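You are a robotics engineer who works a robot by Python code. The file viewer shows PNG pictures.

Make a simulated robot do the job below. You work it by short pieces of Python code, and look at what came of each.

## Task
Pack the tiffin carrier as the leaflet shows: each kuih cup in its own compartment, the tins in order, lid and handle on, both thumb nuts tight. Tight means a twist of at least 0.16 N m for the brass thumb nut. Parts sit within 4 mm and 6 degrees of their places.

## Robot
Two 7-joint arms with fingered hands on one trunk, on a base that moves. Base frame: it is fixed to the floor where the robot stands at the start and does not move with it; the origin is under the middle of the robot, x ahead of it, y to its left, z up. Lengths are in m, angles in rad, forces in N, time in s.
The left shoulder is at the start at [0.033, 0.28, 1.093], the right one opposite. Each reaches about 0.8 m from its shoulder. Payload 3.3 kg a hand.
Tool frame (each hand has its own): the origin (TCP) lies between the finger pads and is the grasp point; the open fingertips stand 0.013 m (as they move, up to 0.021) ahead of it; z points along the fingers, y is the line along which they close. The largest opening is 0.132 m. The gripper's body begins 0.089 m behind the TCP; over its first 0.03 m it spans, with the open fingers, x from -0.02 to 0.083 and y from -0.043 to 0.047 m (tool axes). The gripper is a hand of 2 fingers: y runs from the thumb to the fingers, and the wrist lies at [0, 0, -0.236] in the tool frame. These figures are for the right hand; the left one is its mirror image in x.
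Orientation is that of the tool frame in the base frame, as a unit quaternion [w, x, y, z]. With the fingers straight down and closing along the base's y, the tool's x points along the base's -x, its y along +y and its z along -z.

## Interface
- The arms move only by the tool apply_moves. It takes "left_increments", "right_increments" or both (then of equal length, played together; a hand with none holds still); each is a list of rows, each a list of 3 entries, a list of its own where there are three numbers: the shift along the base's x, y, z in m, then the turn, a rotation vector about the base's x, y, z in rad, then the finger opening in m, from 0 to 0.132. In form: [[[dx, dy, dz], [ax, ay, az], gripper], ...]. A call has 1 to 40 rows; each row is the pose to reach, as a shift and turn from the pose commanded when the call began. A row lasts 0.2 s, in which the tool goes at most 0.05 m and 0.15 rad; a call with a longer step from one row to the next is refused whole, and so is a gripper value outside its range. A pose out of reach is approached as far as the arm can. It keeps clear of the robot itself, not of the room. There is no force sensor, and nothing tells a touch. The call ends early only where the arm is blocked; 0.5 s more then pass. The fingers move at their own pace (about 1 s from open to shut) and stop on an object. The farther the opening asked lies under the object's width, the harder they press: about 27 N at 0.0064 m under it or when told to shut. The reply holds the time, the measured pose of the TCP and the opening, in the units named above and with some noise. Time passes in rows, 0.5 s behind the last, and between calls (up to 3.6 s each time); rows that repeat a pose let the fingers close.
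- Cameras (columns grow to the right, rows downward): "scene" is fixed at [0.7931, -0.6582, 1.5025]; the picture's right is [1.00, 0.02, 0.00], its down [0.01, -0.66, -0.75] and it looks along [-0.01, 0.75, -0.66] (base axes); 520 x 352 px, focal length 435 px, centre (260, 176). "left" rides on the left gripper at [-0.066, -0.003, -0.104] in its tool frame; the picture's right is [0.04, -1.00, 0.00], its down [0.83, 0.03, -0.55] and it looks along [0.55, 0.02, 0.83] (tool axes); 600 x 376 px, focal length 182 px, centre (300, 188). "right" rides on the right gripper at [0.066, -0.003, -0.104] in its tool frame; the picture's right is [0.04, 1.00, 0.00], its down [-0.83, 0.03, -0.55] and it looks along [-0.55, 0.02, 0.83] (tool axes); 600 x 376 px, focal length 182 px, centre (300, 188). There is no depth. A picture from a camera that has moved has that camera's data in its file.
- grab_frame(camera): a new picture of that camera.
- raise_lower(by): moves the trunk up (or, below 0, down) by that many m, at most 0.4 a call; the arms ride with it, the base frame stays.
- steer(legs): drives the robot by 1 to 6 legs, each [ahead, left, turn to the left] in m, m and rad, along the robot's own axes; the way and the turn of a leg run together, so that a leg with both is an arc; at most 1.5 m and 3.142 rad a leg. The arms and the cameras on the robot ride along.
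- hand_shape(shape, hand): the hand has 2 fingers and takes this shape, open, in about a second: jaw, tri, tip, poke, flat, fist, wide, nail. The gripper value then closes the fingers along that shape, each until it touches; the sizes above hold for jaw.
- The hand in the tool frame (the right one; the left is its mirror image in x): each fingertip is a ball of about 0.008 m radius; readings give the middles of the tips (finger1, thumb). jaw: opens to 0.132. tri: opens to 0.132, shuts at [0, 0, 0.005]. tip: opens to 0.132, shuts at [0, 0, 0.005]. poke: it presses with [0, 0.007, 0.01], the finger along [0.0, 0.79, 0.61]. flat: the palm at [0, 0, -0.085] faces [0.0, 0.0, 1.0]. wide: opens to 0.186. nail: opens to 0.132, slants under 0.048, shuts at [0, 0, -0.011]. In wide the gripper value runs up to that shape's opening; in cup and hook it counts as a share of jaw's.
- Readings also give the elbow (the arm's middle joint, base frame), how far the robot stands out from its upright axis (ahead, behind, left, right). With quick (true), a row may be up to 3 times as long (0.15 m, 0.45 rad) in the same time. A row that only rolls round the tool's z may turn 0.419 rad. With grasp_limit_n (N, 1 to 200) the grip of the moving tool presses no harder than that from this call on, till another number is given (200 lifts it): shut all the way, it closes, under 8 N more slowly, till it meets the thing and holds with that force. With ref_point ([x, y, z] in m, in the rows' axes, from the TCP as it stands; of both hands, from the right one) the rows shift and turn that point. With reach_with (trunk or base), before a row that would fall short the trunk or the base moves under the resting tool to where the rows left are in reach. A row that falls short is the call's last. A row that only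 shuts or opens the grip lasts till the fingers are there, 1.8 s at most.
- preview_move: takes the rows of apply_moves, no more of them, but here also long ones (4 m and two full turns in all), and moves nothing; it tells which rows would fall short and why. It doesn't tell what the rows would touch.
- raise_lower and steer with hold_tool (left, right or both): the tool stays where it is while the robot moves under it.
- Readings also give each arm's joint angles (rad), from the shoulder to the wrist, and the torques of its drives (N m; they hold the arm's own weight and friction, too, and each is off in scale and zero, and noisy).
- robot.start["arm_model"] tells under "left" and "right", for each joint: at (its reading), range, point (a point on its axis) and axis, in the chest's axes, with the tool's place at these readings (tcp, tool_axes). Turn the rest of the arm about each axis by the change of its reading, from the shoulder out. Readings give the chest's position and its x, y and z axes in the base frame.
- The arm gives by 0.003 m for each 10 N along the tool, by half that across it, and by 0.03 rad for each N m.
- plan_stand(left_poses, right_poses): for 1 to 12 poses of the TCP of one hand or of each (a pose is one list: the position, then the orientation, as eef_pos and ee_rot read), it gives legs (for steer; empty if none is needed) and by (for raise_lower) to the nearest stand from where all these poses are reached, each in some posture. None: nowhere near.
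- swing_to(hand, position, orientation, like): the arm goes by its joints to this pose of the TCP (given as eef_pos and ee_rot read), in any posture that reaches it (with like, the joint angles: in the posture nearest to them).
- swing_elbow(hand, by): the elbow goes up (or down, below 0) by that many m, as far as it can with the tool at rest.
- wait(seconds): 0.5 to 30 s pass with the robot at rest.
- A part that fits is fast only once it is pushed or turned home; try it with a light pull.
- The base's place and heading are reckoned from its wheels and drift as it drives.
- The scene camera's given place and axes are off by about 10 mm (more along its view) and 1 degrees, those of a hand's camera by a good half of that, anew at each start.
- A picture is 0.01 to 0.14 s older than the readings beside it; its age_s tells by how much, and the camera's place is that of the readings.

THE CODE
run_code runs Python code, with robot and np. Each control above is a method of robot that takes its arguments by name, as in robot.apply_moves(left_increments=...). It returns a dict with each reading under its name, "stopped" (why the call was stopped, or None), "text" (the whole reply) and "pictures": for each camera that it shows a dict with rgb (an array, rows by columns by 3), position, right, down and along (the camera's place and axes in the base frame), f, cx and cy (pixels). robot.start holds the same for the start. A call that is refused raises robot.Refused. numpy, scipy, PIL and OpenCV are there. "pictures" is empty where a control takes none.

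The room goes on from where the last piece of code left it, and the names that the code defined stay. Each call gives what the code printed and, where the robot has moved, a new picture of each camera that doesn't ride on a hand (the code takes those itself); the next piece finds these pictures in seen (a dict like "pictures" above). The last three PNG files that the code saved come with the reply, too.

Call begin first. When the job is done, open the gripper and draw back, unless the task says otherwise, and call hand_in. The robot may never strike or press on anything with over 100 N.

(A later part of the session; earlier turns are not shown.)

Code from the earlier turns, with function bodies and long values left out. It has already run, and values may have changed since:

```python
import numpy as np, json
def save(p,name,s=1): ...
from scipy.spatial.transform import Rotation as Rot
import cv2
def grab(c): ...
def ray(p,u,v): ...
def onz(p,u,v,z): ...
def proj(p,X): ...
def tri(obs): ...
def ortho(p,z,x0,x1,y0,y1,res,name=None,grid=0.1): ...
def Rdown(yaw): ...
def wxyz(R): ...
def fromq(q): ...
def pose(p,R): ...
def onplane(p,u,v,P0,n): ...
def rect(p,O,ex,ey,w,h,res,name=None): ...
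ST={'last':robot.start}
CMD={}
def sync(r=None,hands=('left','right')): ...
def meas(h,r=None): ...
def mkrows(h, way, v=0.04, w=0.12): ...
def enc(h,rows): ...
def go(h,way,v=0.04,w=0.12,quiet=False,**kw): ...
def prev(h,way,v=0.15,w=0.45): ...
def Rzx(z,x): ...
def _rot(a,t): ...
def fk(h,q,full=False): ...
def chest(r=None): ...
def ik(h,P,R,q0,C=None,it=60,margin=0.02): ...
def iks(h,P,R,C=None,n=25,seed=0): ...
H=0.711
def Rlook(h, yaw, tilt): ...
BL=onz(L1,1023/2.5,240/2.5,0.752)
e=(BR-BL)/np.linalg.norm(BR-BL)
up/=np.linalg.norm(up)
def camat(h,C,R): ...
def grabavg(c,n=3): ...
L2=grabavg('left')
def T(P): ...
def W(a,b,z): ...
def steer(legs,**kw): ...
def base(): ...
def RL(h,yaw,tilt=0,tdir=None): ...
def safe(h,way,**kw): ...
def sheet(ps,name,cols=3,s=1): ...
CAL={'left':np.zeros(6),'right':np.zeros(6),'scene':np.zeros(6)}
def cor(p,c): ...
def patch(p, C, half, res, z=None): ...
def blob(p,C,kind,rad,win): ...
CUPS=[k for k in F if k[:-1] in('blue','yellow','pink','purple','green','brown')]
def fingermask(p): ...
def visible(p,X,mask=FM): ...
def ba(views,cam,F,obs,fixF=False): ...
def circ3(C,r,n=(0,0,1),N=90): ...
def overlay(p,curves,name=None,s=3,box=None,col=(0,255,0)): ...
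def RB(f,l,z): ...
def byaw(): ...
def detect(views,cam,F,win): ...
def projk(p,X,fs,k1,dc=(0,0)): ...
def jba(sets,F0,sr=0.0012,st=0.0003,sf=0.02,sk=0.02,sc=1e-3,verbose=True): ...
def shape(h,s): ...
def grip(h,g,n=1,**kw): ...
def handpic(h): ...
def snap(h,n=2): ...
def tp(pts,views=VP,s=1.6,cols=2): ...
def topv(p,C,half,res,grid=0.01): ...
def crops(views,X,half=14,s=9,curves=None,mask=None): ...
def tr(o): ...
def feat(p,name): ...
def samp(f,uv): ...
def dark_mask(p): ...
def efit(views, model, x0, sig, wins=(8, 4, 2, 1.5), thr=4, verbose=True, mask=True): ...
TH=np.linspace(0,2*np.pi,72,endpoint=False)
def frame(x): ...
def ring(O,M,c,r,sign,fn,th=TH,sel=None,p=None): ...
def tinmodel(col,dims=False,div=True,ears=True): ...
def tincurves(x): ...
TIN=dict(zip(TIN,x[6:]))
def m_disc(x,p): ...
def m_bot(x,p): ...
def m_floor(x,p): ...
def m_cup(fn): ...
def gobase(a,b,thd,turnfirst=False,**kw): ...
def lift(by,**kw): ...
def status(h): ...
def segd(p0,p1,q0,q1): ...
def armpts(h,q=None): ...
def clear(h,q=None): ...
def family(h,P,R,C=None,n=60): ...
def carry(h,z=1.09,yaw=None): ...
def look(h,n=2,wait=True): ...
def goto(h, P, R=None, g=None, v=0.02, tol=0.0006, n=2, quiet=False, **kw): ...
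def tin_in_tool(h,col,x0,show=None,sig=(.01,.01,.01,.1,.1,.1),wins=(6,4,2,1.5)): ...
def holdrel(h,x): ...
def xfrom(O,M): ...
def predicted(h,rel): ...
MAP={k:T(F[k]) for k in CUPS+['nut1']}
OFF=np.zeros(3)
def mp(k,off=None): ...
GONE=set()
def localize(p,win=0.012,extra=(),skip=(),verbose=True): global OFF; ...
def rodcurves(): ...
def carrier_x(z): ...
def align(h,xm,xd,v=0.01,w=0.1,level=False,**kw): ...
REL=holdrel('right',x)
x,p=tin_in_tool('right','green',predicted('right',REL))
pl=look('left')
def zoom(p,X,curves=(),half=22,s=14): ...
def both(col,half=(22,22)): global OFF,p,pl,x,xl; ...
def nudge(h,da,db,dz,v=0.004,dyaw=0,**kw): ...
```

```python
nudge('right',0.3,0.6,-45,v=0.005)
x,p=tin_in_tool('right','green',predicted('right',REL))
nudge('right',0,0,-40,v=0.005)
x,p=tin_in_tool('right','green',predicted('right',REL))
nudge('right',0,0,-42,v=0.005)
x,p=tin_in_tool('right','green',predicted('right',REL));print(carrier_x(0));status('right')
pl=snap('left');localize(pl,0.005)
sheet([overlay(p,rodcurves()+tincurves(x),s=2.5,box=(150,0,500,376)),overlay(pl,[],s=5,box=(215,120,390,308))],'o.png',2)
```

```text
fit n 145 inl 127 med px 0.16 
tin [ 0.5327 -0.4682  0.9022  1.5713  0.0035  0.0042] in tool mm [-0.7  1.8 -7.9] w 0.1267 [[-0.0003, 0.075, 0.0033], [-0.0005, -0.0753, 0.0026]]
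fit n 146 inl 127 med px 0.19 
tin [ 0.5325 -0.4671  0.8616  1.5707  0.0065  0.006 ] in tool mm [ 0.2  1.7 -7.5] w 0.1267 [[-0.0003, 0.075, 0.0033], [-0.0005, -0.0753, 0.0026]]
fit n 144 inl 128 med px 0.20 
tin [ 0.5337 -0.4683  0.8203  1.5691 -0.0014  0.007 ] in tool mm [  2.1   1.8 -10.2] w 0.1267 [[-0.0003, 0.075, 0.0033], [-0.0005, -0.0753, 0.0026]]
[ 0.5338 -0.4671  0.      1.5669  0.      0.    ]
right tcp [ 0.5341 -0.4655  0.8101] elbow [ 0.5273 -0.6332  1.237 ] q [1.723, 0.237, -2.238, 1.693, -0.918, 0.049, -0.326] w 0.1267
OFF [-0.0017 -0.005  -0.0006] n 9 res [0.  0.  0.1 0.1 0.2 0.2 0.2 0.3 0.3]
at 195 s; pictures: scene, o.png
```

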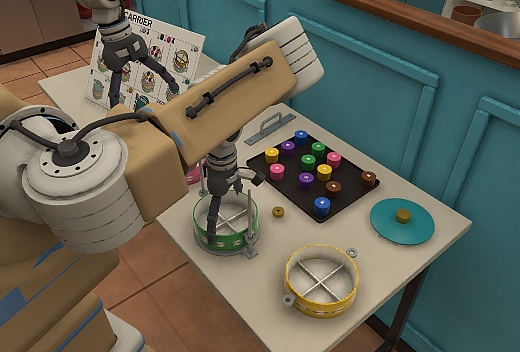

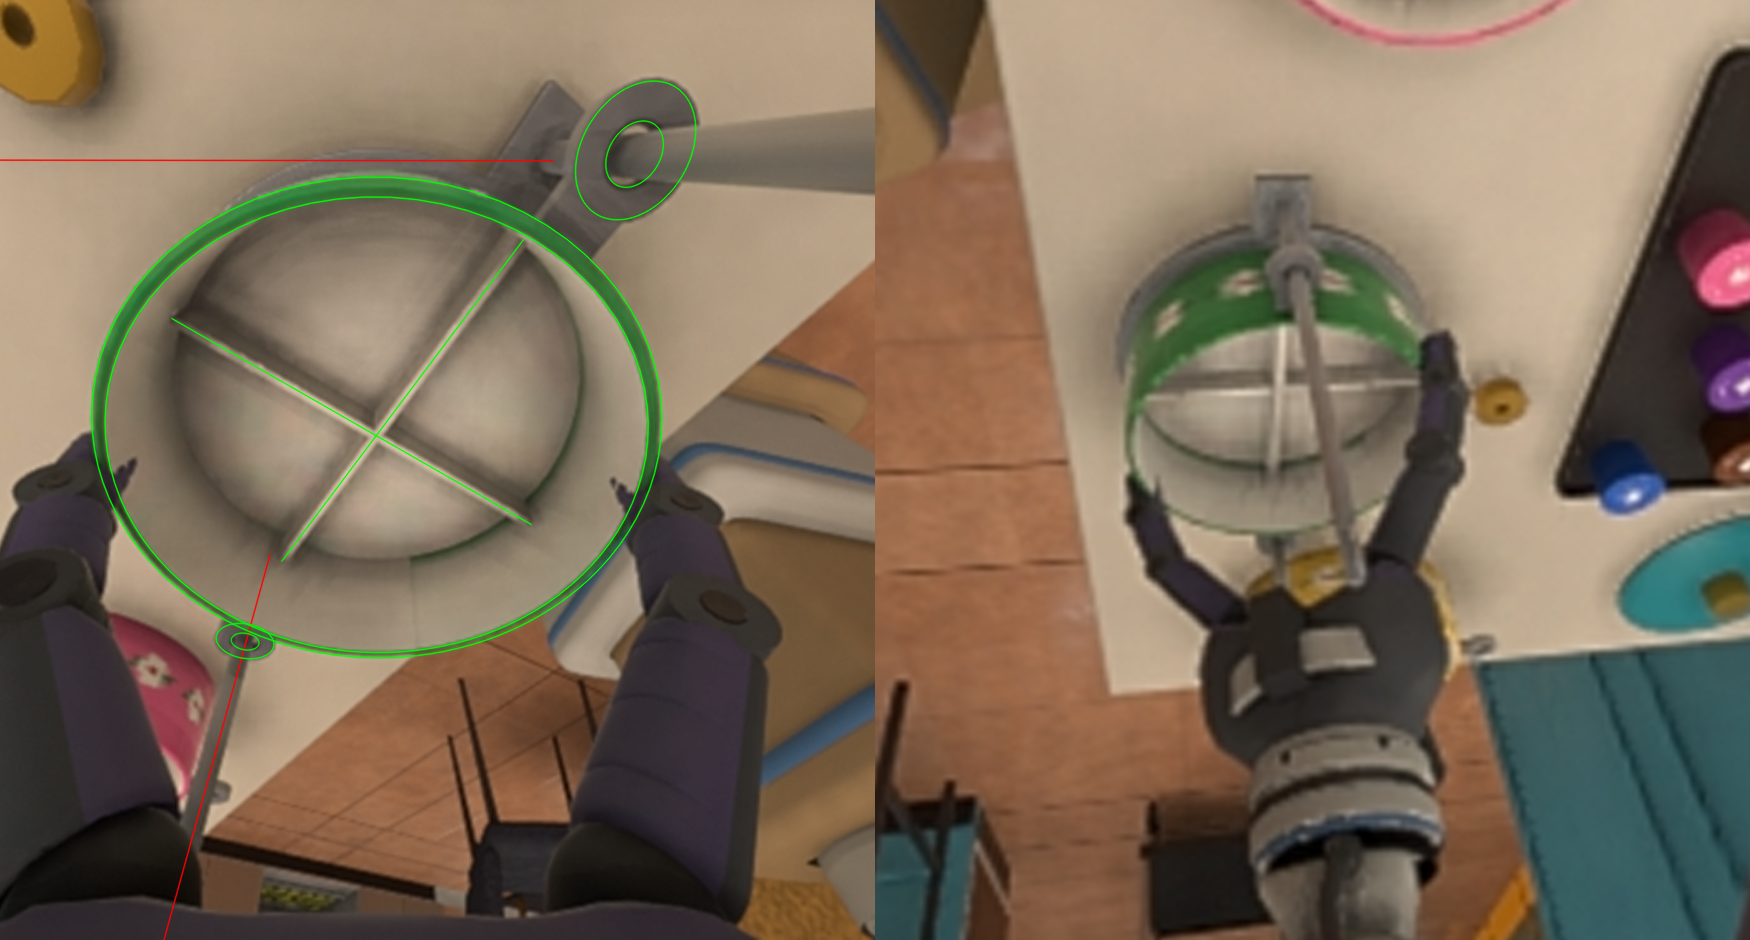

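```python
PL0=pl
def relook(p0,h='left'):
    q=dict(p0);q['rgb']=grabavg(h,2)['rgb'];q.pop('_f',None);q.pop('_dm',None);return q
xl=x.copy()
for d in(0,-5,-2,-2,-2):
    if d: nudge('right',0,0,d,v=0.002)
    xl[2]+=d/1000;xl,i=efit([relook(PL0)],tinmodel('green',ears=False),xl,[.002,.002,.005,.02,.01,.01],wins=(3,2,1.5),verbose=False)
    print(d,xl,i['inl'],'cmd z',CMD['right'][0][2],'meas',meas('right')[0][2],ST['last']['right_joint torques'])
```

```text
0 [ 0.533  -0.4656  0.8211  1.5635 -0.0071  0.0127] 68 cmd z 0.8131350866105745 meas 0.8101 [13.88, 0.04, 3.85, -0.57, 0.03, -0.03, 0.02]
-5 [ 0.5329 -0.4644  0.8166  1.5602 -0.0068  0.0105] 67 cmd z 0.8081350866105745 meas 0.8054 [14.17, -0.57, 4.31, -0.46, -0.05, 0.08, -0.02]
-2 [ 0.5325 -0.463   0.8168  1.5629 -0.0039  0.0114] 75 cmd z 0.8061350866105745 meas 0.8036 [13.99, -0.1, 4.12, -0.02, 0.06, -0.04, 0.05]
-2 [ 0.5327 -0.4639  0.8156  1.5639 -0.0013  0.0116] 81 cmd z 0.8041350866105745 meas 0.8031 [11.94, 0.01, 3.55, -0.26, 0.33, -0.06, -0.01]
-2 [ 0.5328 -0.4645  0.8148  1.5651 -0.0021  0.0102] 75 cmd z 0.8021350866105745 meas 0.8026 [11.87, 0.36, 2.65, -0.54, -0.03, -0.22, 0.01]
at 197 s; pictures: scene
```

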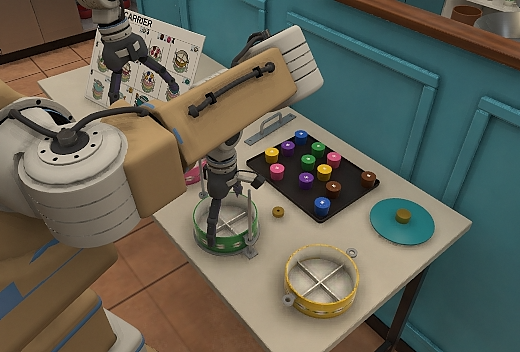

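```python
nudge('right',0,0,2,v=0.002)
grip('right',0.145);grip('right',0.165)
nudge('right',0,0,60,v=0.012)
p=look('right');xg,_=efit([p],tinmodel('green'),[0.533,-0.466,0.8135,1.567,0,0],[.005,.005,.005,.05,.05,.05],wins=(4,2,1.5));print(xg)
a=overlay(p,tincurves(xg),s=2.5,box=(150,0,500,376))
nudge('right',0,0,130,v=0.025)
p=look('right');localize(p,0.005);xg,_=efit([p],tinmodel('green'),xg,[.005,.005,.005,.05,.05,.05],wins=(4,2,1.5));print(xg,carrier_x(0))
sheet([a,overlay(p,rodcurves()+tincurves(xg),s=2.5,box=(150,0,500,376))],'o.png',2)
```

```text
right at [ 0.7093 -0.0048  0.8021] err mm [ 1.2 -2.1 -2. ] rot err [-0.001  0.003  0.001] w 0.1464 t 198.6
right at [ 0.7093 -0.0048  0.8022] err mm [ 1.2 -2.1 -1.9] rot err [-0.001  0.003  0.001] w 0.1646 t 199.4
fit n 157 inl 143 med px 0.13 
[ 0.5349 -0.4678  0.8127  1.5732  0.0101  0.0078]
OFF [-0.002  -0.0044 -0.0007] n 6 res [0.  0.  0.1 0.1 0.2 0.2]
fit n 158 inl 125 med px 0.14 
[ 0.5326 -0.4662  0.8157  1.573  -0.0181 -0.0086] [ 0.5326 -0.4668  0.      1.5695  0.      0.    ]
at 203 s; pictures: scene, o.png
```

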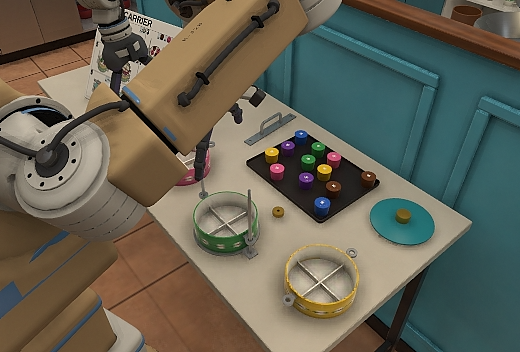

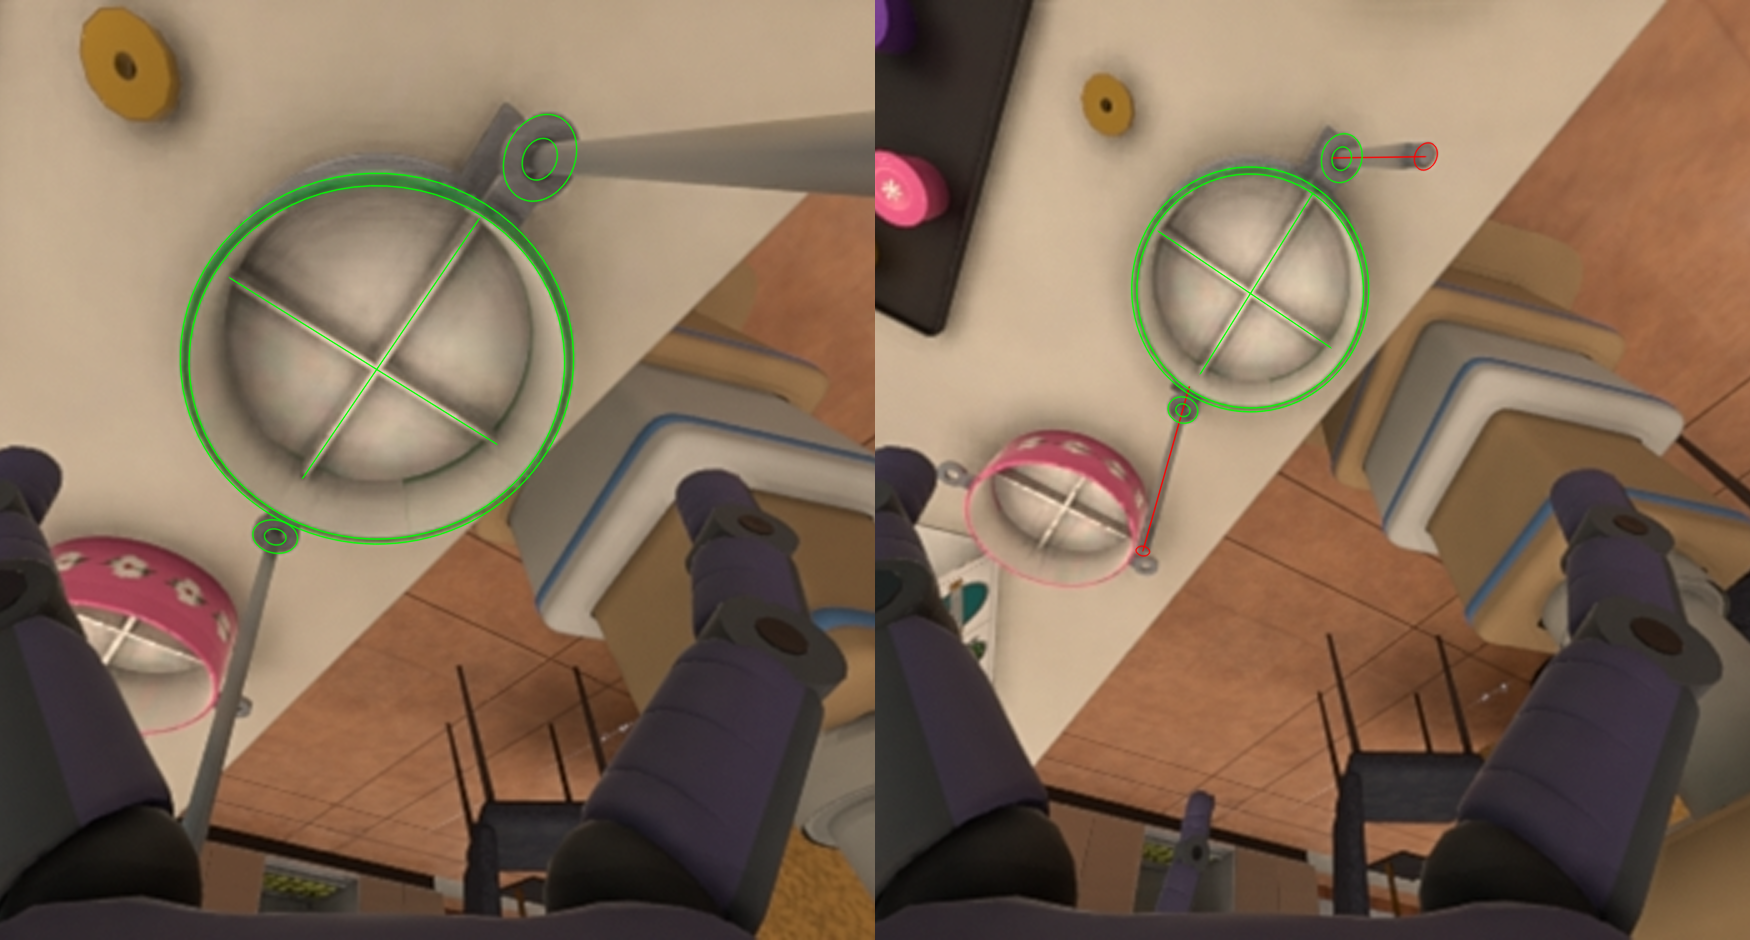

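```python
MAP['tinz']=0.813
L2c=cor(L2,CAL['left'])
a=rect(L2,BL+0.24*e+0.195*up,e,up,0.085,0.075,0.0001);b=rect(L2,BL+0.012*e+0.095*up,e,up,0.085,0.075,0.0001)
sheet([a,b],'o.png',2)
```

```text
at 203 s; pictures: o.png
```

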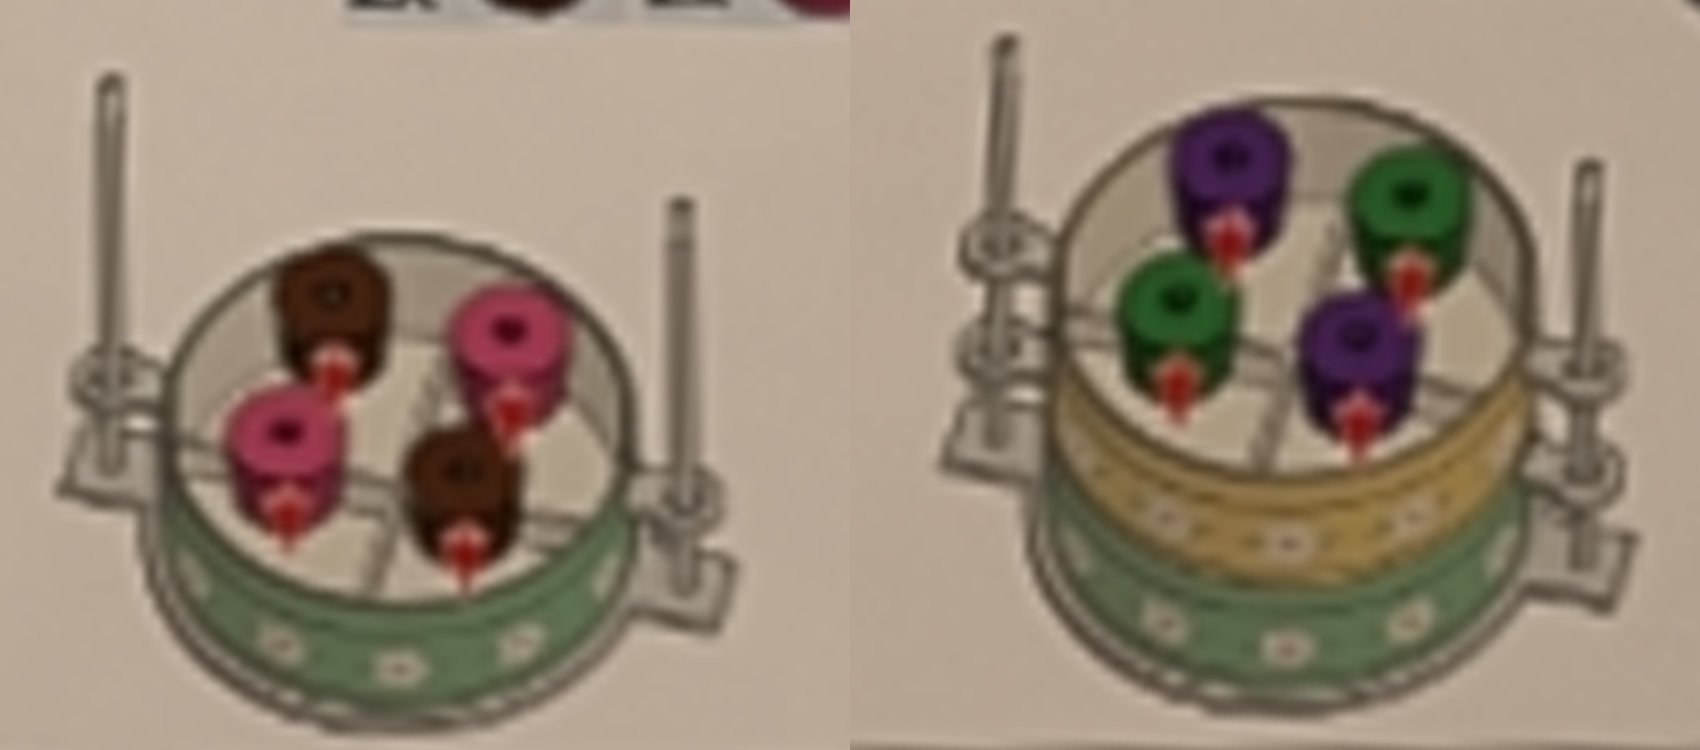

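```python
TAU=22
def cupclear(k,td,gone=None):
    gone=GONE if gone is None else gone
    t=np.radians(td);d=np.array([np.cos(t),np.sin(t)]);j=np.array([-d[1],d[0]]);c=MAP[k][:2];best=1
    for o in CUPS:
        if o==k or o in gone: continue
        v=MAP[o][:2]-c+0.002*d;s=np.clip(abs(v@j),0.018,0.037);best=min(best,np.hypot(abs(v@j)-s,v@d)-0.018-0.011)
    return best
def bestdir(k,gone=None,pref=25):
    tds=np.arange(-45,91,5);sc=[min(cupclear(k,t,gone),0.012)-abs(t-pref)*0.00004 for t in tds];t=tds[int(np.argmax(sc))];return t,cupclear(k,t,gone)
ORDER=['pink2','brown1','brown2','pink1','purple2','green2','green1','purple1','blue2','yellow2','yellow1','blue1']
g=set()
for k in ORDER: print(k,MAP[k],bestdir(k,g));g.add(k)
def Rcup(td,tau=None): return RL('right',td+180,TAU if tau is None else tau,td)
def chest_at(a,b,hd,z):
    th=H+np.radians(hd);A=(Rot.from_euler('z',th)*Rot.from_euler('y',0.03)).as_matrix();return W(a,b,z)+0.008*A[:,0],A
C=chest_at(0.09,-0.49,35,1.217)
for td in(45,-45,135,-135):
    for z in(1.0,0.795):
        t=np.radians(td);P=W(0.534+0.0385*np.cos(t),-0.465+0.0385*np.sin(t),z)
        best=None
        for q7 in(0,2,-2):
            q,e_,el=ik('right',P,Rcup(td),[2.1,0.3,-2.0,1.7,-1.1,0.4,q7],C)
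            if e_<1e-3: print(td,z,np.round(q,2),np.round(T(el),2));break
        else: print(td,z,'none')
```

```text
pink2 [ 0.7376 -0.3995  0.7919] (np.int64(25), np.float64(0.012733717008803026))
brown1 [ 0.7988 -0.5355  0.7917] (np.int64(50), np.float64(0.013101964934673402))
brown2 [ 0.8933 -0.5644  0.7917] (np.int64(25), np.float64(0.043732440249623986))
pink1 [ 0.8829 -0.4574  0.7918] (np.int64(35), np.float64(0.005814329039430785))
purple2 [ 0.7701 -0.4711  0.7917] (np.int64(25), np.float64(0.022872005610205273))
green2 [ 0.824  -0.4229  0.7917] (np.int64(60), np.float64(0.013935543234538932))
green1 [ 0.8814 -0.4008  0.7922] (np.int64(25), np.float64(0.01341130870275397))
purple1 [ 0.8221 -0.3459  0.7922] (np.int64(25), np.float64(0.01353323769313125))
blue2 [ 0.7383 -0.5581  0.7916] (np.int64(25), np.float64(0.08847454592902051))
yellow2 [ 0.8279 -0.477   0.7919] (np.int64(25), np.float64(0.08282538859230107))
yellow1 [ 0.7702 -0.34    0.7922] (np.int64(25), np.float64(0.08017946183338642))
blue1 [ 0.8841 -0.3308  0.7924] (np.int64(25), 1)
45 1.0 [ 2.34  0.52 -2.31  2.17 -0.88 -0.02 -1.78] [ 0.51 -0.69  1.38]
45 0.795 [ 1.78  0.37 -2.55  1.91 -0.51 -0.46 -1.96] [ 0.55 -0.62  1.24]
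-45 1.0 [ 2.23  0.2  -2.23  1.87 -1.32  0.37 -0.3 ] [ 0.49 -0.6   1.37]
-45 0.795 [ 1.7   0.09 -2.42  1.6  -1.1  -0.02 -0.26] [ 0.51 -0.54  1.23]
135 1.0 [ 1.8   0.76 -1.57  1.84 -1.34  0.4   2.57] [ 0.56 -0.72  1.26]
135 0.795 [ 1.33  0.69 -1.73  1.59 -1.    0.08  2.27] [ 0.56 -0.71  1.15]
-135 1.0 [ 2.08  0.3  -2.14  1.54 -1.45  0.78  0.86] [ 0.52 -0.61  1.34]
-135 0.795 [ 1.56  0.24 -2.19  1.27 -1.21  0.44  0.83] [ 0.53 -0.58  1.19]
at 203 s; pictures: none, as the robot has not moved
```

```python
LK={'look':120.,'tau':0.}
def Rk(look,tau): return RL('right',look,tau,look+180)
def swing(P,look,tau=None,v=0.04,w=0.14,via=None):
    tau=TAU if tau is None else tau
    P0=CMD['right'][0];n=max(1,int(np.ceil(abs(look-LK['look'])/24)));way=[]
    for i in range(1,n+1):
        f=i/n;way.append((P0+(np.array(P)-P0)*f,Rk(LK['look']+(look-LK['look'])*f,LK['tau']+(tau-LK['tau'])*f),None))
    r=safe('right',way,v=v,w=w,quiet=True)
    if r is None or r['stopped']: raise RuntimeError('swing failed')
    LK.update(look=look,tau=tau)
def mv(h,P,R=None,g=None,v=0.03,**kw):
    r=safe(h,[(P,R,g)],v=v,quiet=True,**kw)
    if r is None or r['stopped']: raise RuntimeError('move failed')
def drive(a,b,th=35,**kw):
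    keep={h:(CMD[h][2]) for h in CMD}
    r=gobase(a+OFF[0],b+OFF[1],th,**kw)
    if r is not None and r['stopped']: raise RuntimeError('drive stopped')
def star(p,X,win=0.012):
    Y,s=blob(p,X,'white',0.004,win);Y,s=blob(p,Y,'white',0.004,0.002);return Y,s
sync();shape('right','jaw');grip('right',0.052,quiet=True)
carry('left')
mv('right',RB(0.38,-0.22,1.01))
drive(0.21,-0.42,35);status('right');status('left')
k='pink2';td,_=bestdir(k)
swing(mp(k)+[0,0,0.21],td+180)
p=look('right');localize(p)
mv('right',mp(k)+[0,0,0.05])
p=look('right');localize(p,0.005);Y,s=star(p,mp(k));print(T(Y),T(mp(k)),s);status('right')
P,R=meas('right');tips=[P+R.apply(t) for t in ST['last']['right_fingertips']]
overlay(p,[circ3(Y,0.018),Y]+[(circ3(t,0.008,t-p['position']),(255,0,0)) for t in tips],'o.png',s=3,box=(130,0,470,300));
```

```text
left at [0.3693 0.1521 1.0939] err mm [ 1.6 -0.7  3.9] rot err [0.004 0.001 0.001] w 0.1318 t 209.5
base a,b,th [ 0.2072 -0.4249] 0.599 stopped None t 212.7
right tcp [ 0.6482 -0.3922  1.0108] elbow [ 0.6435 -0.6001  1.3589] q [2.143, 0.469, -2.014, 1.885, -1.243, 0.407, -0.382] w 0.0516
left tcp [ 0.3877 -0.0644  1.0938] elbow [0.1799 0.0069 1.422 ] q [2.409, 0.421, -2.002, 1.943, -1.239, 0.656, 0.951] w 0.1318
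OFF [ 0.0014 -0.005  -0.0015] n 5 res [0.  0.1 0.1 0.2 0.2]
OFF [ 0.0004 -0.0034 -0.0014] n 4 res [0.2 0.2 0.9 1. ]
[ 0.7387 -0.4035  0.7919] [ 0.7381 -0.4032  0.7919] 33.019997
right tcp [ 0.7362 -0.4045  0.8402] elbow [ 0.6779 -0.6179  1.243 ] q [1.709, 0.583, -2.187, 1.854, -0.939, -0.429, -1.77] w 0.0516
at 219 s; pictures: scene, o.png
```

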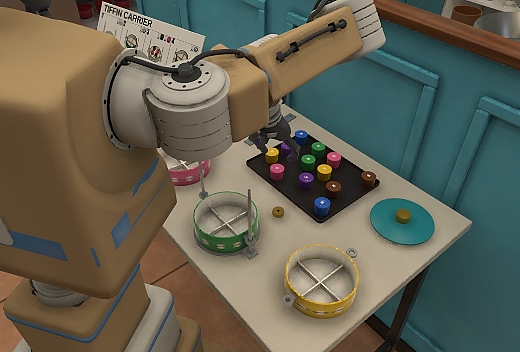

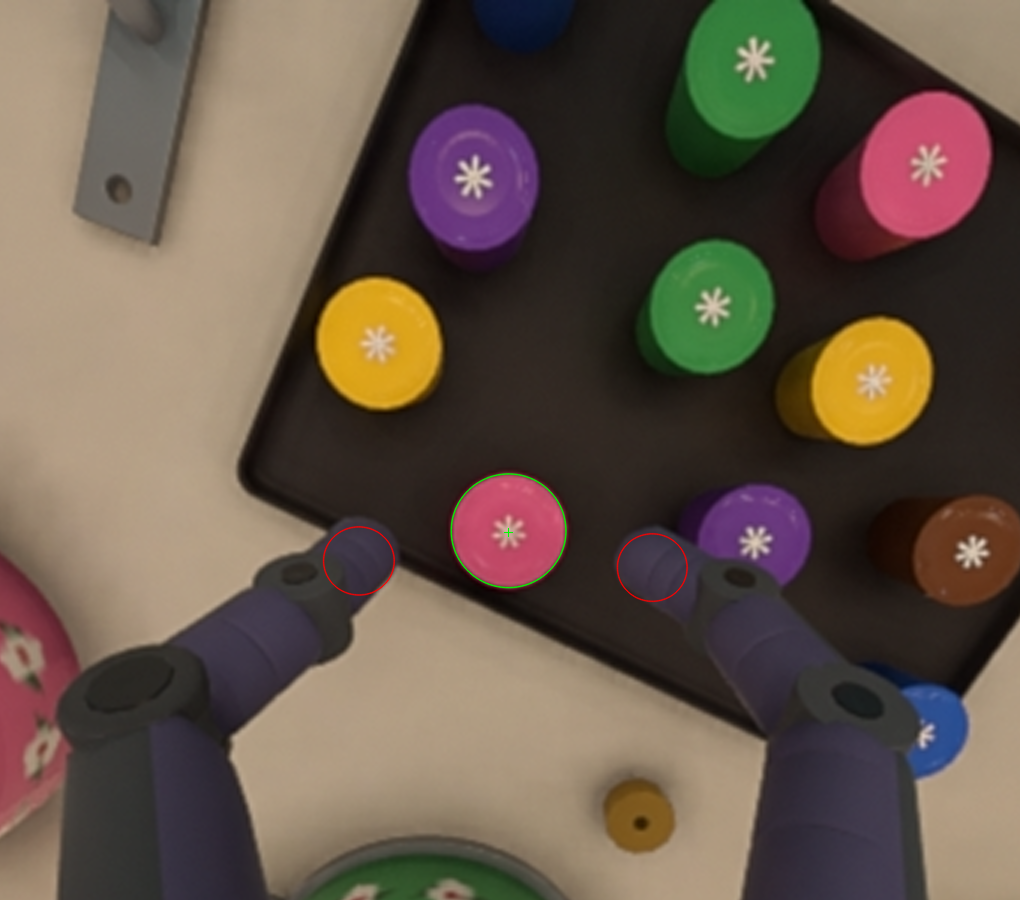

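```python
def mount(h):
    s=-1 if h=='left' else 1
    al=np.array([-0.5515*s,0.0214,0.8339]);ri=np.array([0.041,0.9991*s,0.0014*s]);al/=np.linalg.norm(al);ri-=al*(ri@al);ri/=np.linalg.norm(ri)
    return np.array([0.066*s,-0.003,-0.104]),np.stack([ri,np.cross(al,ri),al],1)
def toolof(p,h='right'):
    # tool pose that belongs to a corrected picture
    c=CAL[h];M2=np.stack([p['right'],p['down'],p['along']],1);M=M2@Rot.from_rotvec(c[:3]).as_matrix().T;pos=p['position']-M@c[3:]
    t,Mm=mount(h);Rm=M@Mm.T;return pos-Rm@t,Rot.from_matrix(Rm)
GP=np.array([0,-0.001,0.005])
def cupfit(p,Y,k,sz=0.003):
    fn={'pink':'fpink','yellow':'fyellow','green':'fgreen','blue':'fblue','purple':'fpurple','brown':'fbrown'}[k[:-1]]
    c=p.setdefault('_f',{});im=np.asarray(p['rgb']).astype(np.float32);r,g,b=im[...,0],im[...,1],im[...,2]
    c['fblue']=b-r;c['fpurple']=b-g;c['fbrown']=(r-b)/(r+g+b+15)*300
    def m(x,p): return [ring(W(x[0],x[1],0),np.eye(3),(0,0,x[2]),0.0182,1,fn,TH[::2],sel=lambda c:c<0.08,p=p)]
    xx,i=efit([p],m,T(Y),[.003,.003,sz],wins=(4,2,1.5),verbose=False);return W(*xx),i
def servo(h,p,cur,des,v=0.012):
    d=np.array(des)-np.array(cur);mv(h,CMD[h][0]+d,v=v);return d
def gp(p,h='right'):
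    P,R=toolof(p,h);return P+R.apply(GP)
print(T(toolof(p)[0]),T(meas('right')[0]),cupfit(p,Y,k)[0]-Y)
servo('right',p,gp(p),Y+[0,0,0.012])
p=look('right');Y,s=star(p,Y,0.006);Yc,i=cupfit(p,Y,k);print('star',T(Y),'edge',T(Yc),i['inl'],'gp',T(gp(p)))
servo('right',p,gp(p),Y+[0,0,-0.006],v=0.006)
p=look('right');Y,s=star(p,Y,0.006);Yc,i=cupfit(p,Y,k);print('star',T(Y),'edge',T(Yc),i['inl'],'gp',T(gp(p)))
a=overlay(p,[circ3(Y,0.018),Y],s=3,box=(190,90,410,270))
grip('right',0.02,n=2,grasp_limit_n=5)
p=look('right');b=overlay(p,[circ3(Y,0.018),Y],s=3,box=(190,90,410,270));print(ST['last']['right_fingertips'])
nudge('right',0,0,45,v=0.008)
p=look('right');Y2,s=star(p,Y+[0,0,0.045],0.008);Yc,i=cupfit(p,Y2,k);print('star',T(Y2),'edge',T(Yc),i['inl'],'gp',T(gp(p)),ST['last']['right_gripper_width'])
c=overlay(p,[circ3(Yc,0.018),Y2],s=3,box=(190,90,410,270));sheet([a,b,c],'o.png',3)
```

```text
[ 0.7368 -0.4041  0.8398] [ 0.7362 -0.4045  0.8402] [0. 0. 0.]
star [ 0.7372 -0.4049  0.7919] edge [ 0.7372 -0.4049  0.7919] 0 gp [ 0.7387 -0.4045  0.8044]
star [ 0.7401 -0.4044  0.7919] edge [ 0.7401 -0.4044  0.7919] 0 gp [ 0.7391 -0.404   0.7852]
right at [0.8224 0.1733 0.7895] err mm [-2.1 -0.7 -2.8] rot err [-0.     0.003 -0.001] w 0.0317 t 223.0
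[[-0.0004, 0.0227, 0.0052], [0.0002, -0.0244, 0.0053]]
star [ 0.7389 -0.4061  0.8369] edge [ 0.7389 -0.4061  0.8369] 0 gp [ 0.7384 -0.4058  0.8306] 0.0314
at 226 s; pictures: scene, o.png
```

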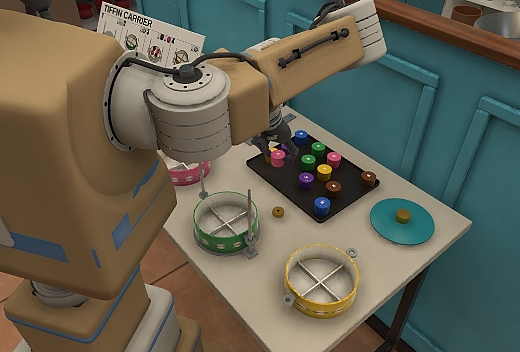

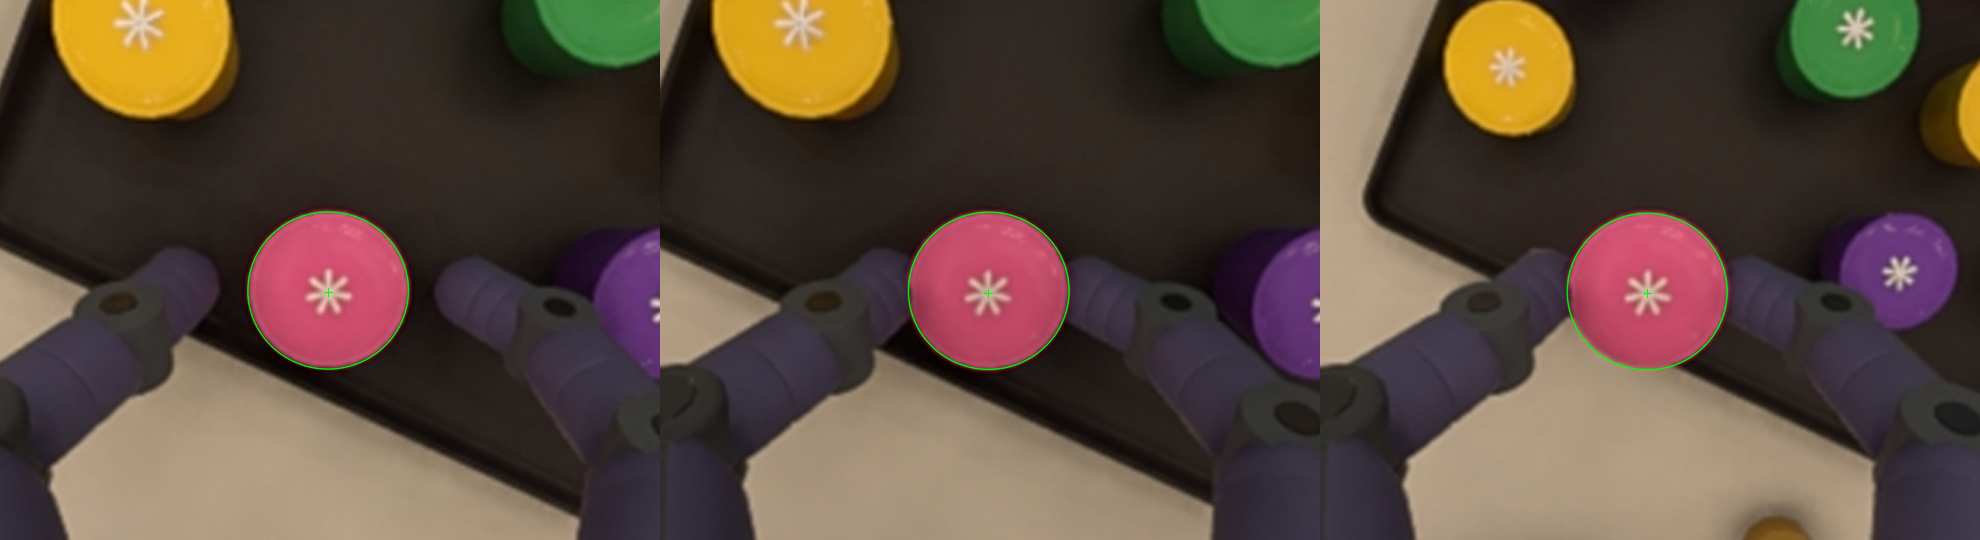

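```python
def cupfit(p,Y,k,sz=0.003):
    fn={'pink':'fpink','yellow':'fyellow','green':'fgreen','blue':'fblue','purple':'fpurple','brown':'fbrown'}[k[:-1]]
    c=p.setdefault('_f',{});im=np.asarray(p['rgb']).astype(np.float32);r,g,b=im[...,0],im[...,1],im[...,2]
    c['fblue']=b-r;c['fpurple']=b-g;c['fbrown']=(r-g)/(r+g+b+15)*300
    def m(x,p): return [ring(W(x[0],x[1],0),np.eye(3),(0,0,x[2]),0.0182,1,fn,TH[::2],sel=lambda c:c<0.08,p=p)]
    xx,i=efit([p],m,T(Y),[.003,.003,sz],wins=(4,2,1.5),verbose=False,mask=False);return W(*xx),i
Yc,i=cupfit(p,Y2,k);print(T(Yc),i['inl'],T(Y2))
def cup_in_tool(p,Y):
    P,R=toolof(p);return R.inv().apply(Y-P)
CT=cup_in_tool(p,Y2);print(CT,cup_in_tool(p,Yc));GONE.add(k)
TS=(0.09,-0.49)
def slot(xt,td):
    t=np.radians(td)+(xt[3]-np.pi/2+np.pi/2)%np.pi-np.pi/2
    return W(xt[0]+0.0385*np.cos(t),xt[1]+0.0385*np.sin(t),xt[2]-0.044+0.028)
def to_tin(td,zt):
    look_={45:225,-45:135,-135:45,135:-45}[td]
    P=CMD['right'][0].copy();P[2]=0.93;mv('right',P,v=0.03)
    a0,b0,_=base();tgt=slot(carrier_x(zt),td)+W(a0-TS[0]-OFF[0],b0-TS[1]-OFF[1],0);tgt[2]=1.005
    mid=(CMD['right'][0]+tgt)/2;mid[2]=1.0
    if np.linalg.norm(T(mid)[:2]-[0.535,-0.462])<0.2: mid=CMD['right'][0].copy();mid[2]=1.0
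    mv('right',mid,v=0.035)
    swing(tgt,look_)
    drive(*TS,35)
def cup_now(p):
    P,R=toolof(p);Y,s=star(p,P+R.apply(CT),0.005);return Y
def cupmask(p,Y):
    m=dark_mask(p).copy().astype(np.uint8);uv=proj(p,np.vstack([circ3(Y,0.021),circ3(Y-[0,0,0.028],0.019)]))
    cv2.fillConvexPoly(m,cv2.convexHull(np.round(uv).astype(np.int32)),1);p['_dm']=m>0
def tinlook(col,xt,wins=(4,2,1.5),sz=0.001):
    p=look('right');Y=cup_now(p);cupmask(p,Y)
    xt,i=efit([p],tinmodel(col),[*xt[:4],0,0],[.01,.01,sz,.03,1e-5,1e-5],wins=wins,verbose=False)
    return p,Y,xt,i
td=-45;to_tin(td,0.813);status('right')
p,Y,xt,i=tinlook('green',carrier_x(0.813),wins=(8,5,3,2));print(xt,i['inl'],i['med'],T(Y))
overlay(p,tincurves(xt)+rodcurves()+[circ3(Y,0.018),(circ3(slot(xt,td),0.018),(0,0,255))],'o.png',s=3,box=(100,0,500,376));
```

```text
[ 0.7391 -0.4063  0.8354] 35 [ 0.7389 -0.4061  0.8369]
[ 0.0027 -0.0004 -0.0007] [ 0.0022 -0.0002  0.0007]
base a,b,th [ 0.0914 -0.4964] 0.61 stopped None t 233.0
right tcp [ 0.5605 -0.4876  1.0045] elbow [ 0.4824 -0.5916  1.3879] q [2.257, 0.159, -2.258, 1.88, -1.267, 0.393, -0.272] w 0.0313
[ 0.5322 -0.4695  0.8142  1.5924  0.      0.    ] 61 0.23394562945349673 [ 0.5617 -0.4908  1.0075]
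at 234 s; pictures: scene, o.png
```

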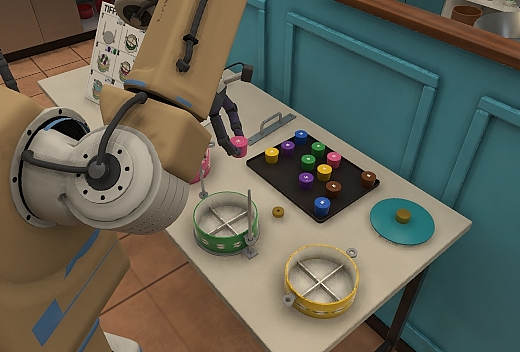

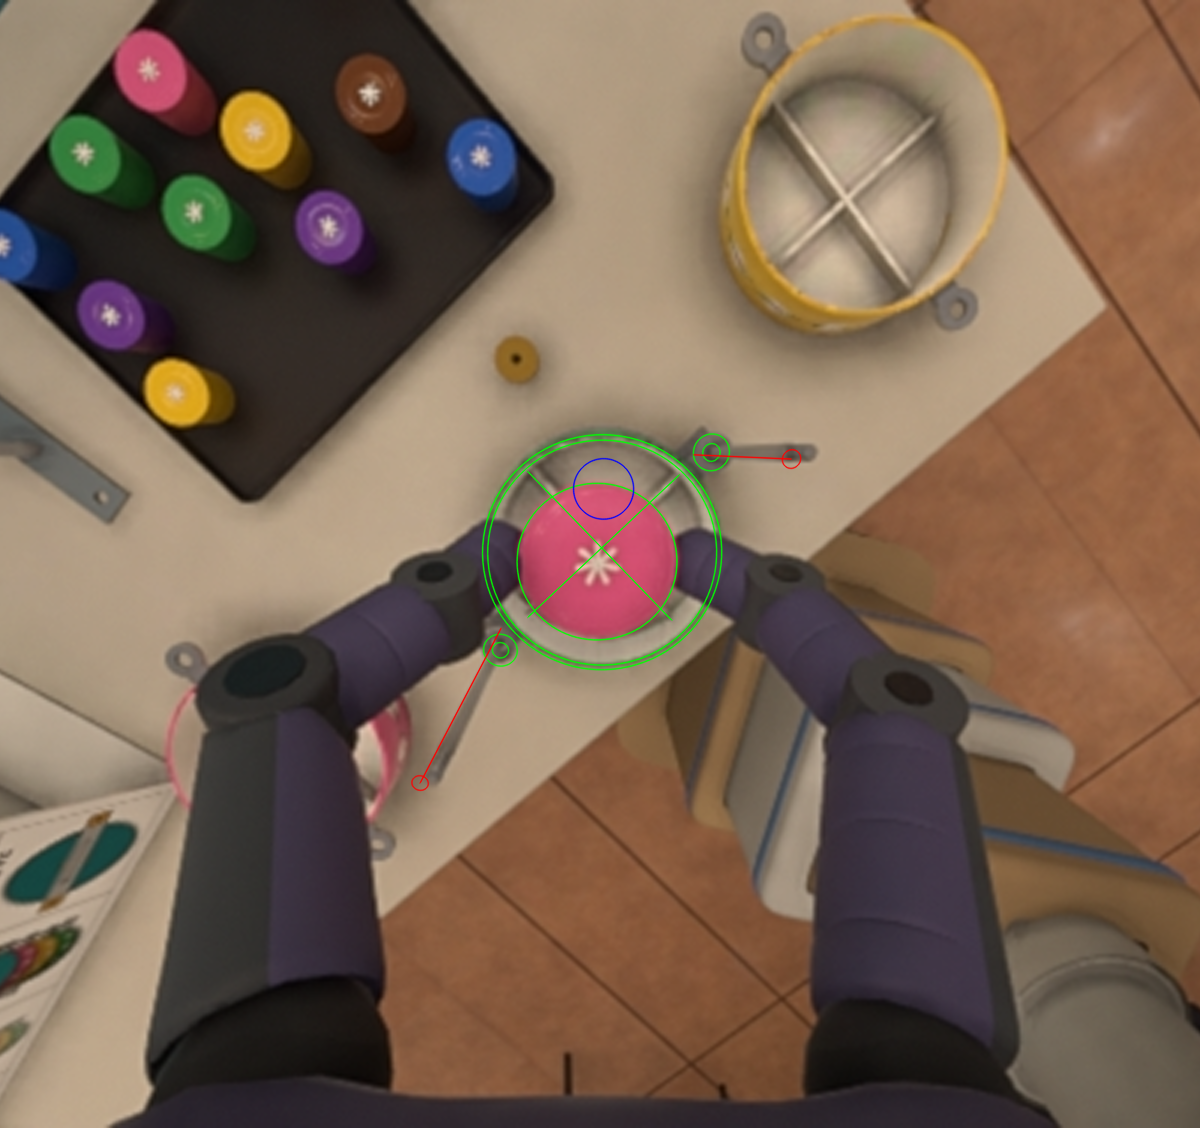

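```python
localize(p);xt[3]=carrier_x(0)[3];xt[2]=0.813
tg=slot(xt,td);servo('right',p,Y,[tg[0],tg[1],Y[2]])
nudge('right',0,0,(0.865-Y[2])*1000,v=0.02)
p,Y,xt,i=tinlook('green',xt);tg=slot(xt,td);print(xt,i['inl'],i['med'],'cup-slot',T(Y-tg)*1000)
a=overlay(p,tincurves(xt)+[circ3(Y,0.018),(circ3(slot(xt,td),0.018),(0,0,255))],s=3,box=(150,70,450,350))
servo('right',p,Y,tg+[0,0,0.008],v=0.008)
p,Y,xt,i=tinlook('green',xt,sz=0.003);tg=slot(xt,td);print(xt,i['inl'],i['med'],'cup-slot',T(Y-tg)*1000,'edge',T(cupfit(p,Y,k)[0]-tg)*1000)
b=overlay(p,tincurves(xt)+[circ3(Y,0.018),(circ3(slot(xt,td),0.018),(0,0,255))],s=3,box=(150,70,450,350));sheet([a,b],'o.png',2);status('right')
```

```text
OFF [-0.0008 -0.0086 -0.0018] n 11 res [0.1 0.2 0.2 0.2 0.3 0.3 0.4 0.4 0.4 0.4 0.4]
[ 0.5341 -0.47    0.8135  1.5705  0.      0.    ] 107 0.1593355571012054 cup-slot [-1.5971  1.8014 65.1975]
[ 0.5334 -0.4704  0.8112  1.5728  0.      0.    ] 95 0.19959584329324143 cup-slot [ 0.513  -0.3984 10.0859] edge [ 0.3283 -0.4433  8.1798]
right tcp [ 0.5588 -0.4971  0.8043] elbow [ 0.5206 -0.5592  1.2259] q [1.676, 0.126, -2.334, 1.635, -1.189, -0.066, -0.26] w 0.0313
at 239 s; pictures: scene, o.png
```

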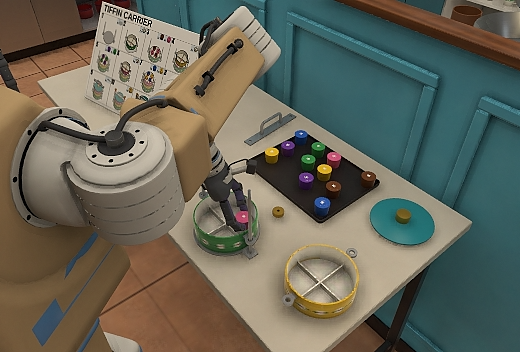

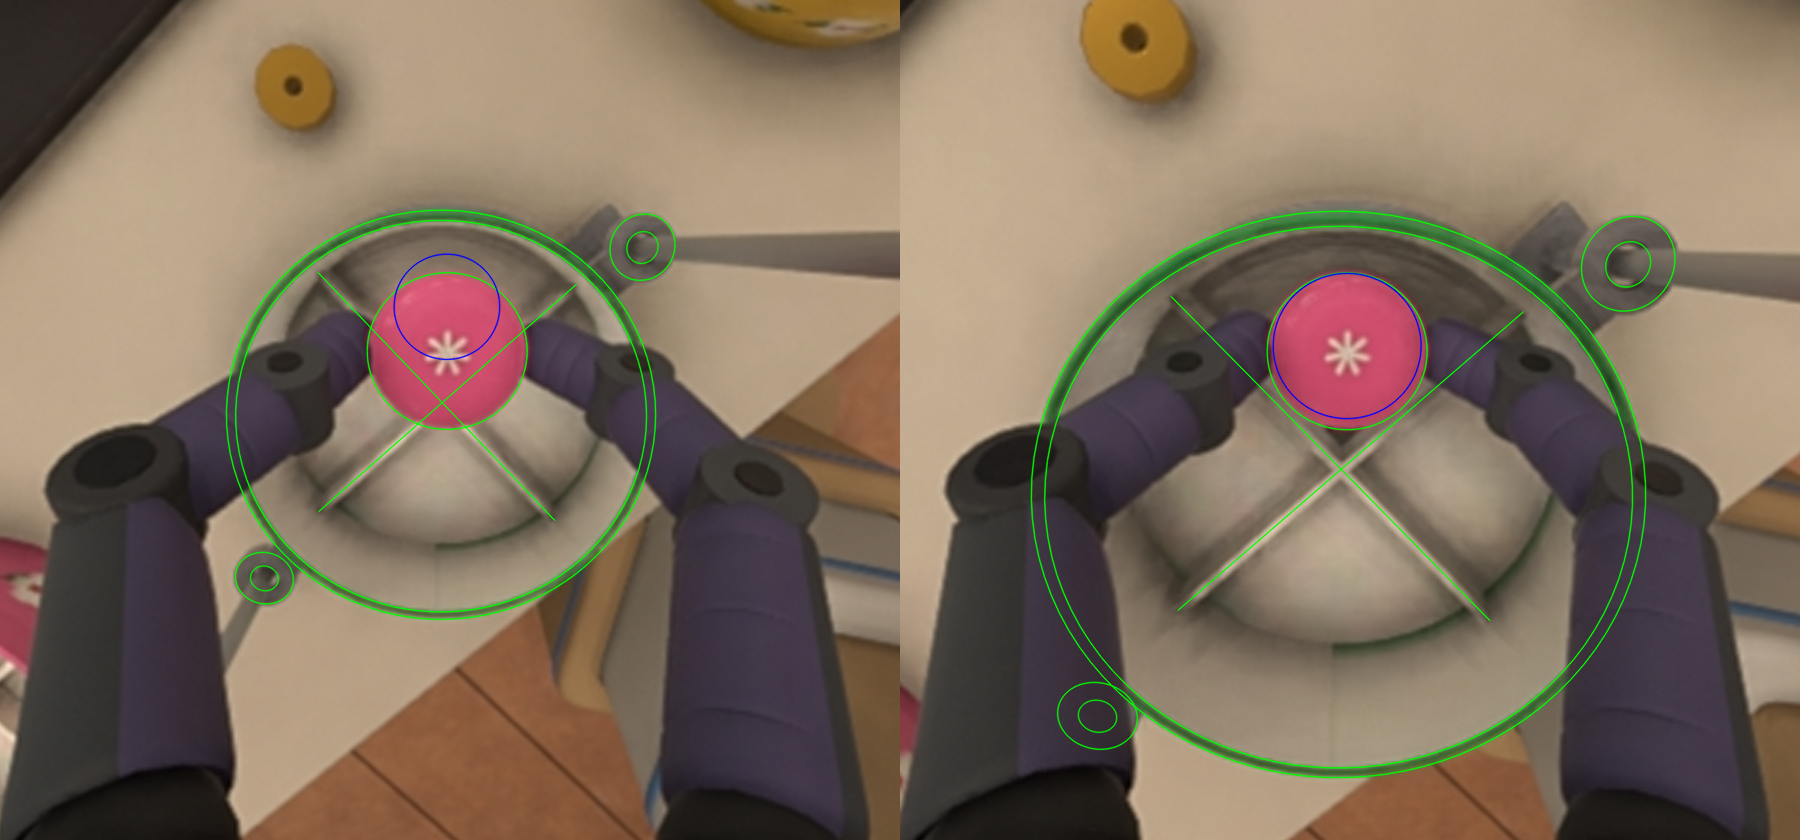

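```python
nudge('right',-0.4,0.4,-10,v=0.003)
p,Y,xt,i=tinlook('green',xt,sz=0.003);tg=slot(xt,td);print(xt,'cup-slot',T(Y-tg)*1000,'edge',T(cupfit(p,Y,k)[0]-tg)*1000)
a=overlay(p,[(circ3(slot(xt,td),0.018),(0,0,255))],s=2.5,box=(150,70,450,350))
grip('right',0.043,n=2)
p=look('right');b=overlay(p,[(circ3(slot(xt,td),0.018),(0,0,255))],s=2.5,box=(150,70,450,350))
nudge('right',0,0,45,v=0.008)
p=look('right');cupmask(p,tg);xt,i=efit([p],tinmodel('green'),xt,[.01,.01,.003,.03,1e-5,1e-5],wins=(4,2,1.5));tg=slot(xt,td);Y,s=star(p,tg,0.006);print(xt,'cup-slot',T(Y-tg)*1000,'edge',T(cupfit(p,Y,k)[0]-tg)*1000)
c=overlay(p,[(circ3(slot(xt,td),0.018),(0,0,255))],s=2.5,box=(150,70,450,350));sheet([a,b,c],'o.png',3)
```

```text
[ 0.533  -0.4713  0.8129  1.5731  0.      0.    ] cup-slot [-0.9272 -0.1774 -0.0604] edge [-0.7903 -0.3278 -1.3574]
right at [ 0.7476 -0.0113  0.7945] err mm [ 0.8 -1.3 -0.3] rot err [ 0.    -0.    -0.002] w 0.0411 t 242.0
fit n 129 inl 119 med px 0.17 
[ 0.5335 -0.4701  0.813   1.5676  0.      0.    ] cup-slot [-0.6956 -0.4151  0.    ] edge [-0.8486 -0.2439 -2.0802]
at 245 s; pictures: scene
```

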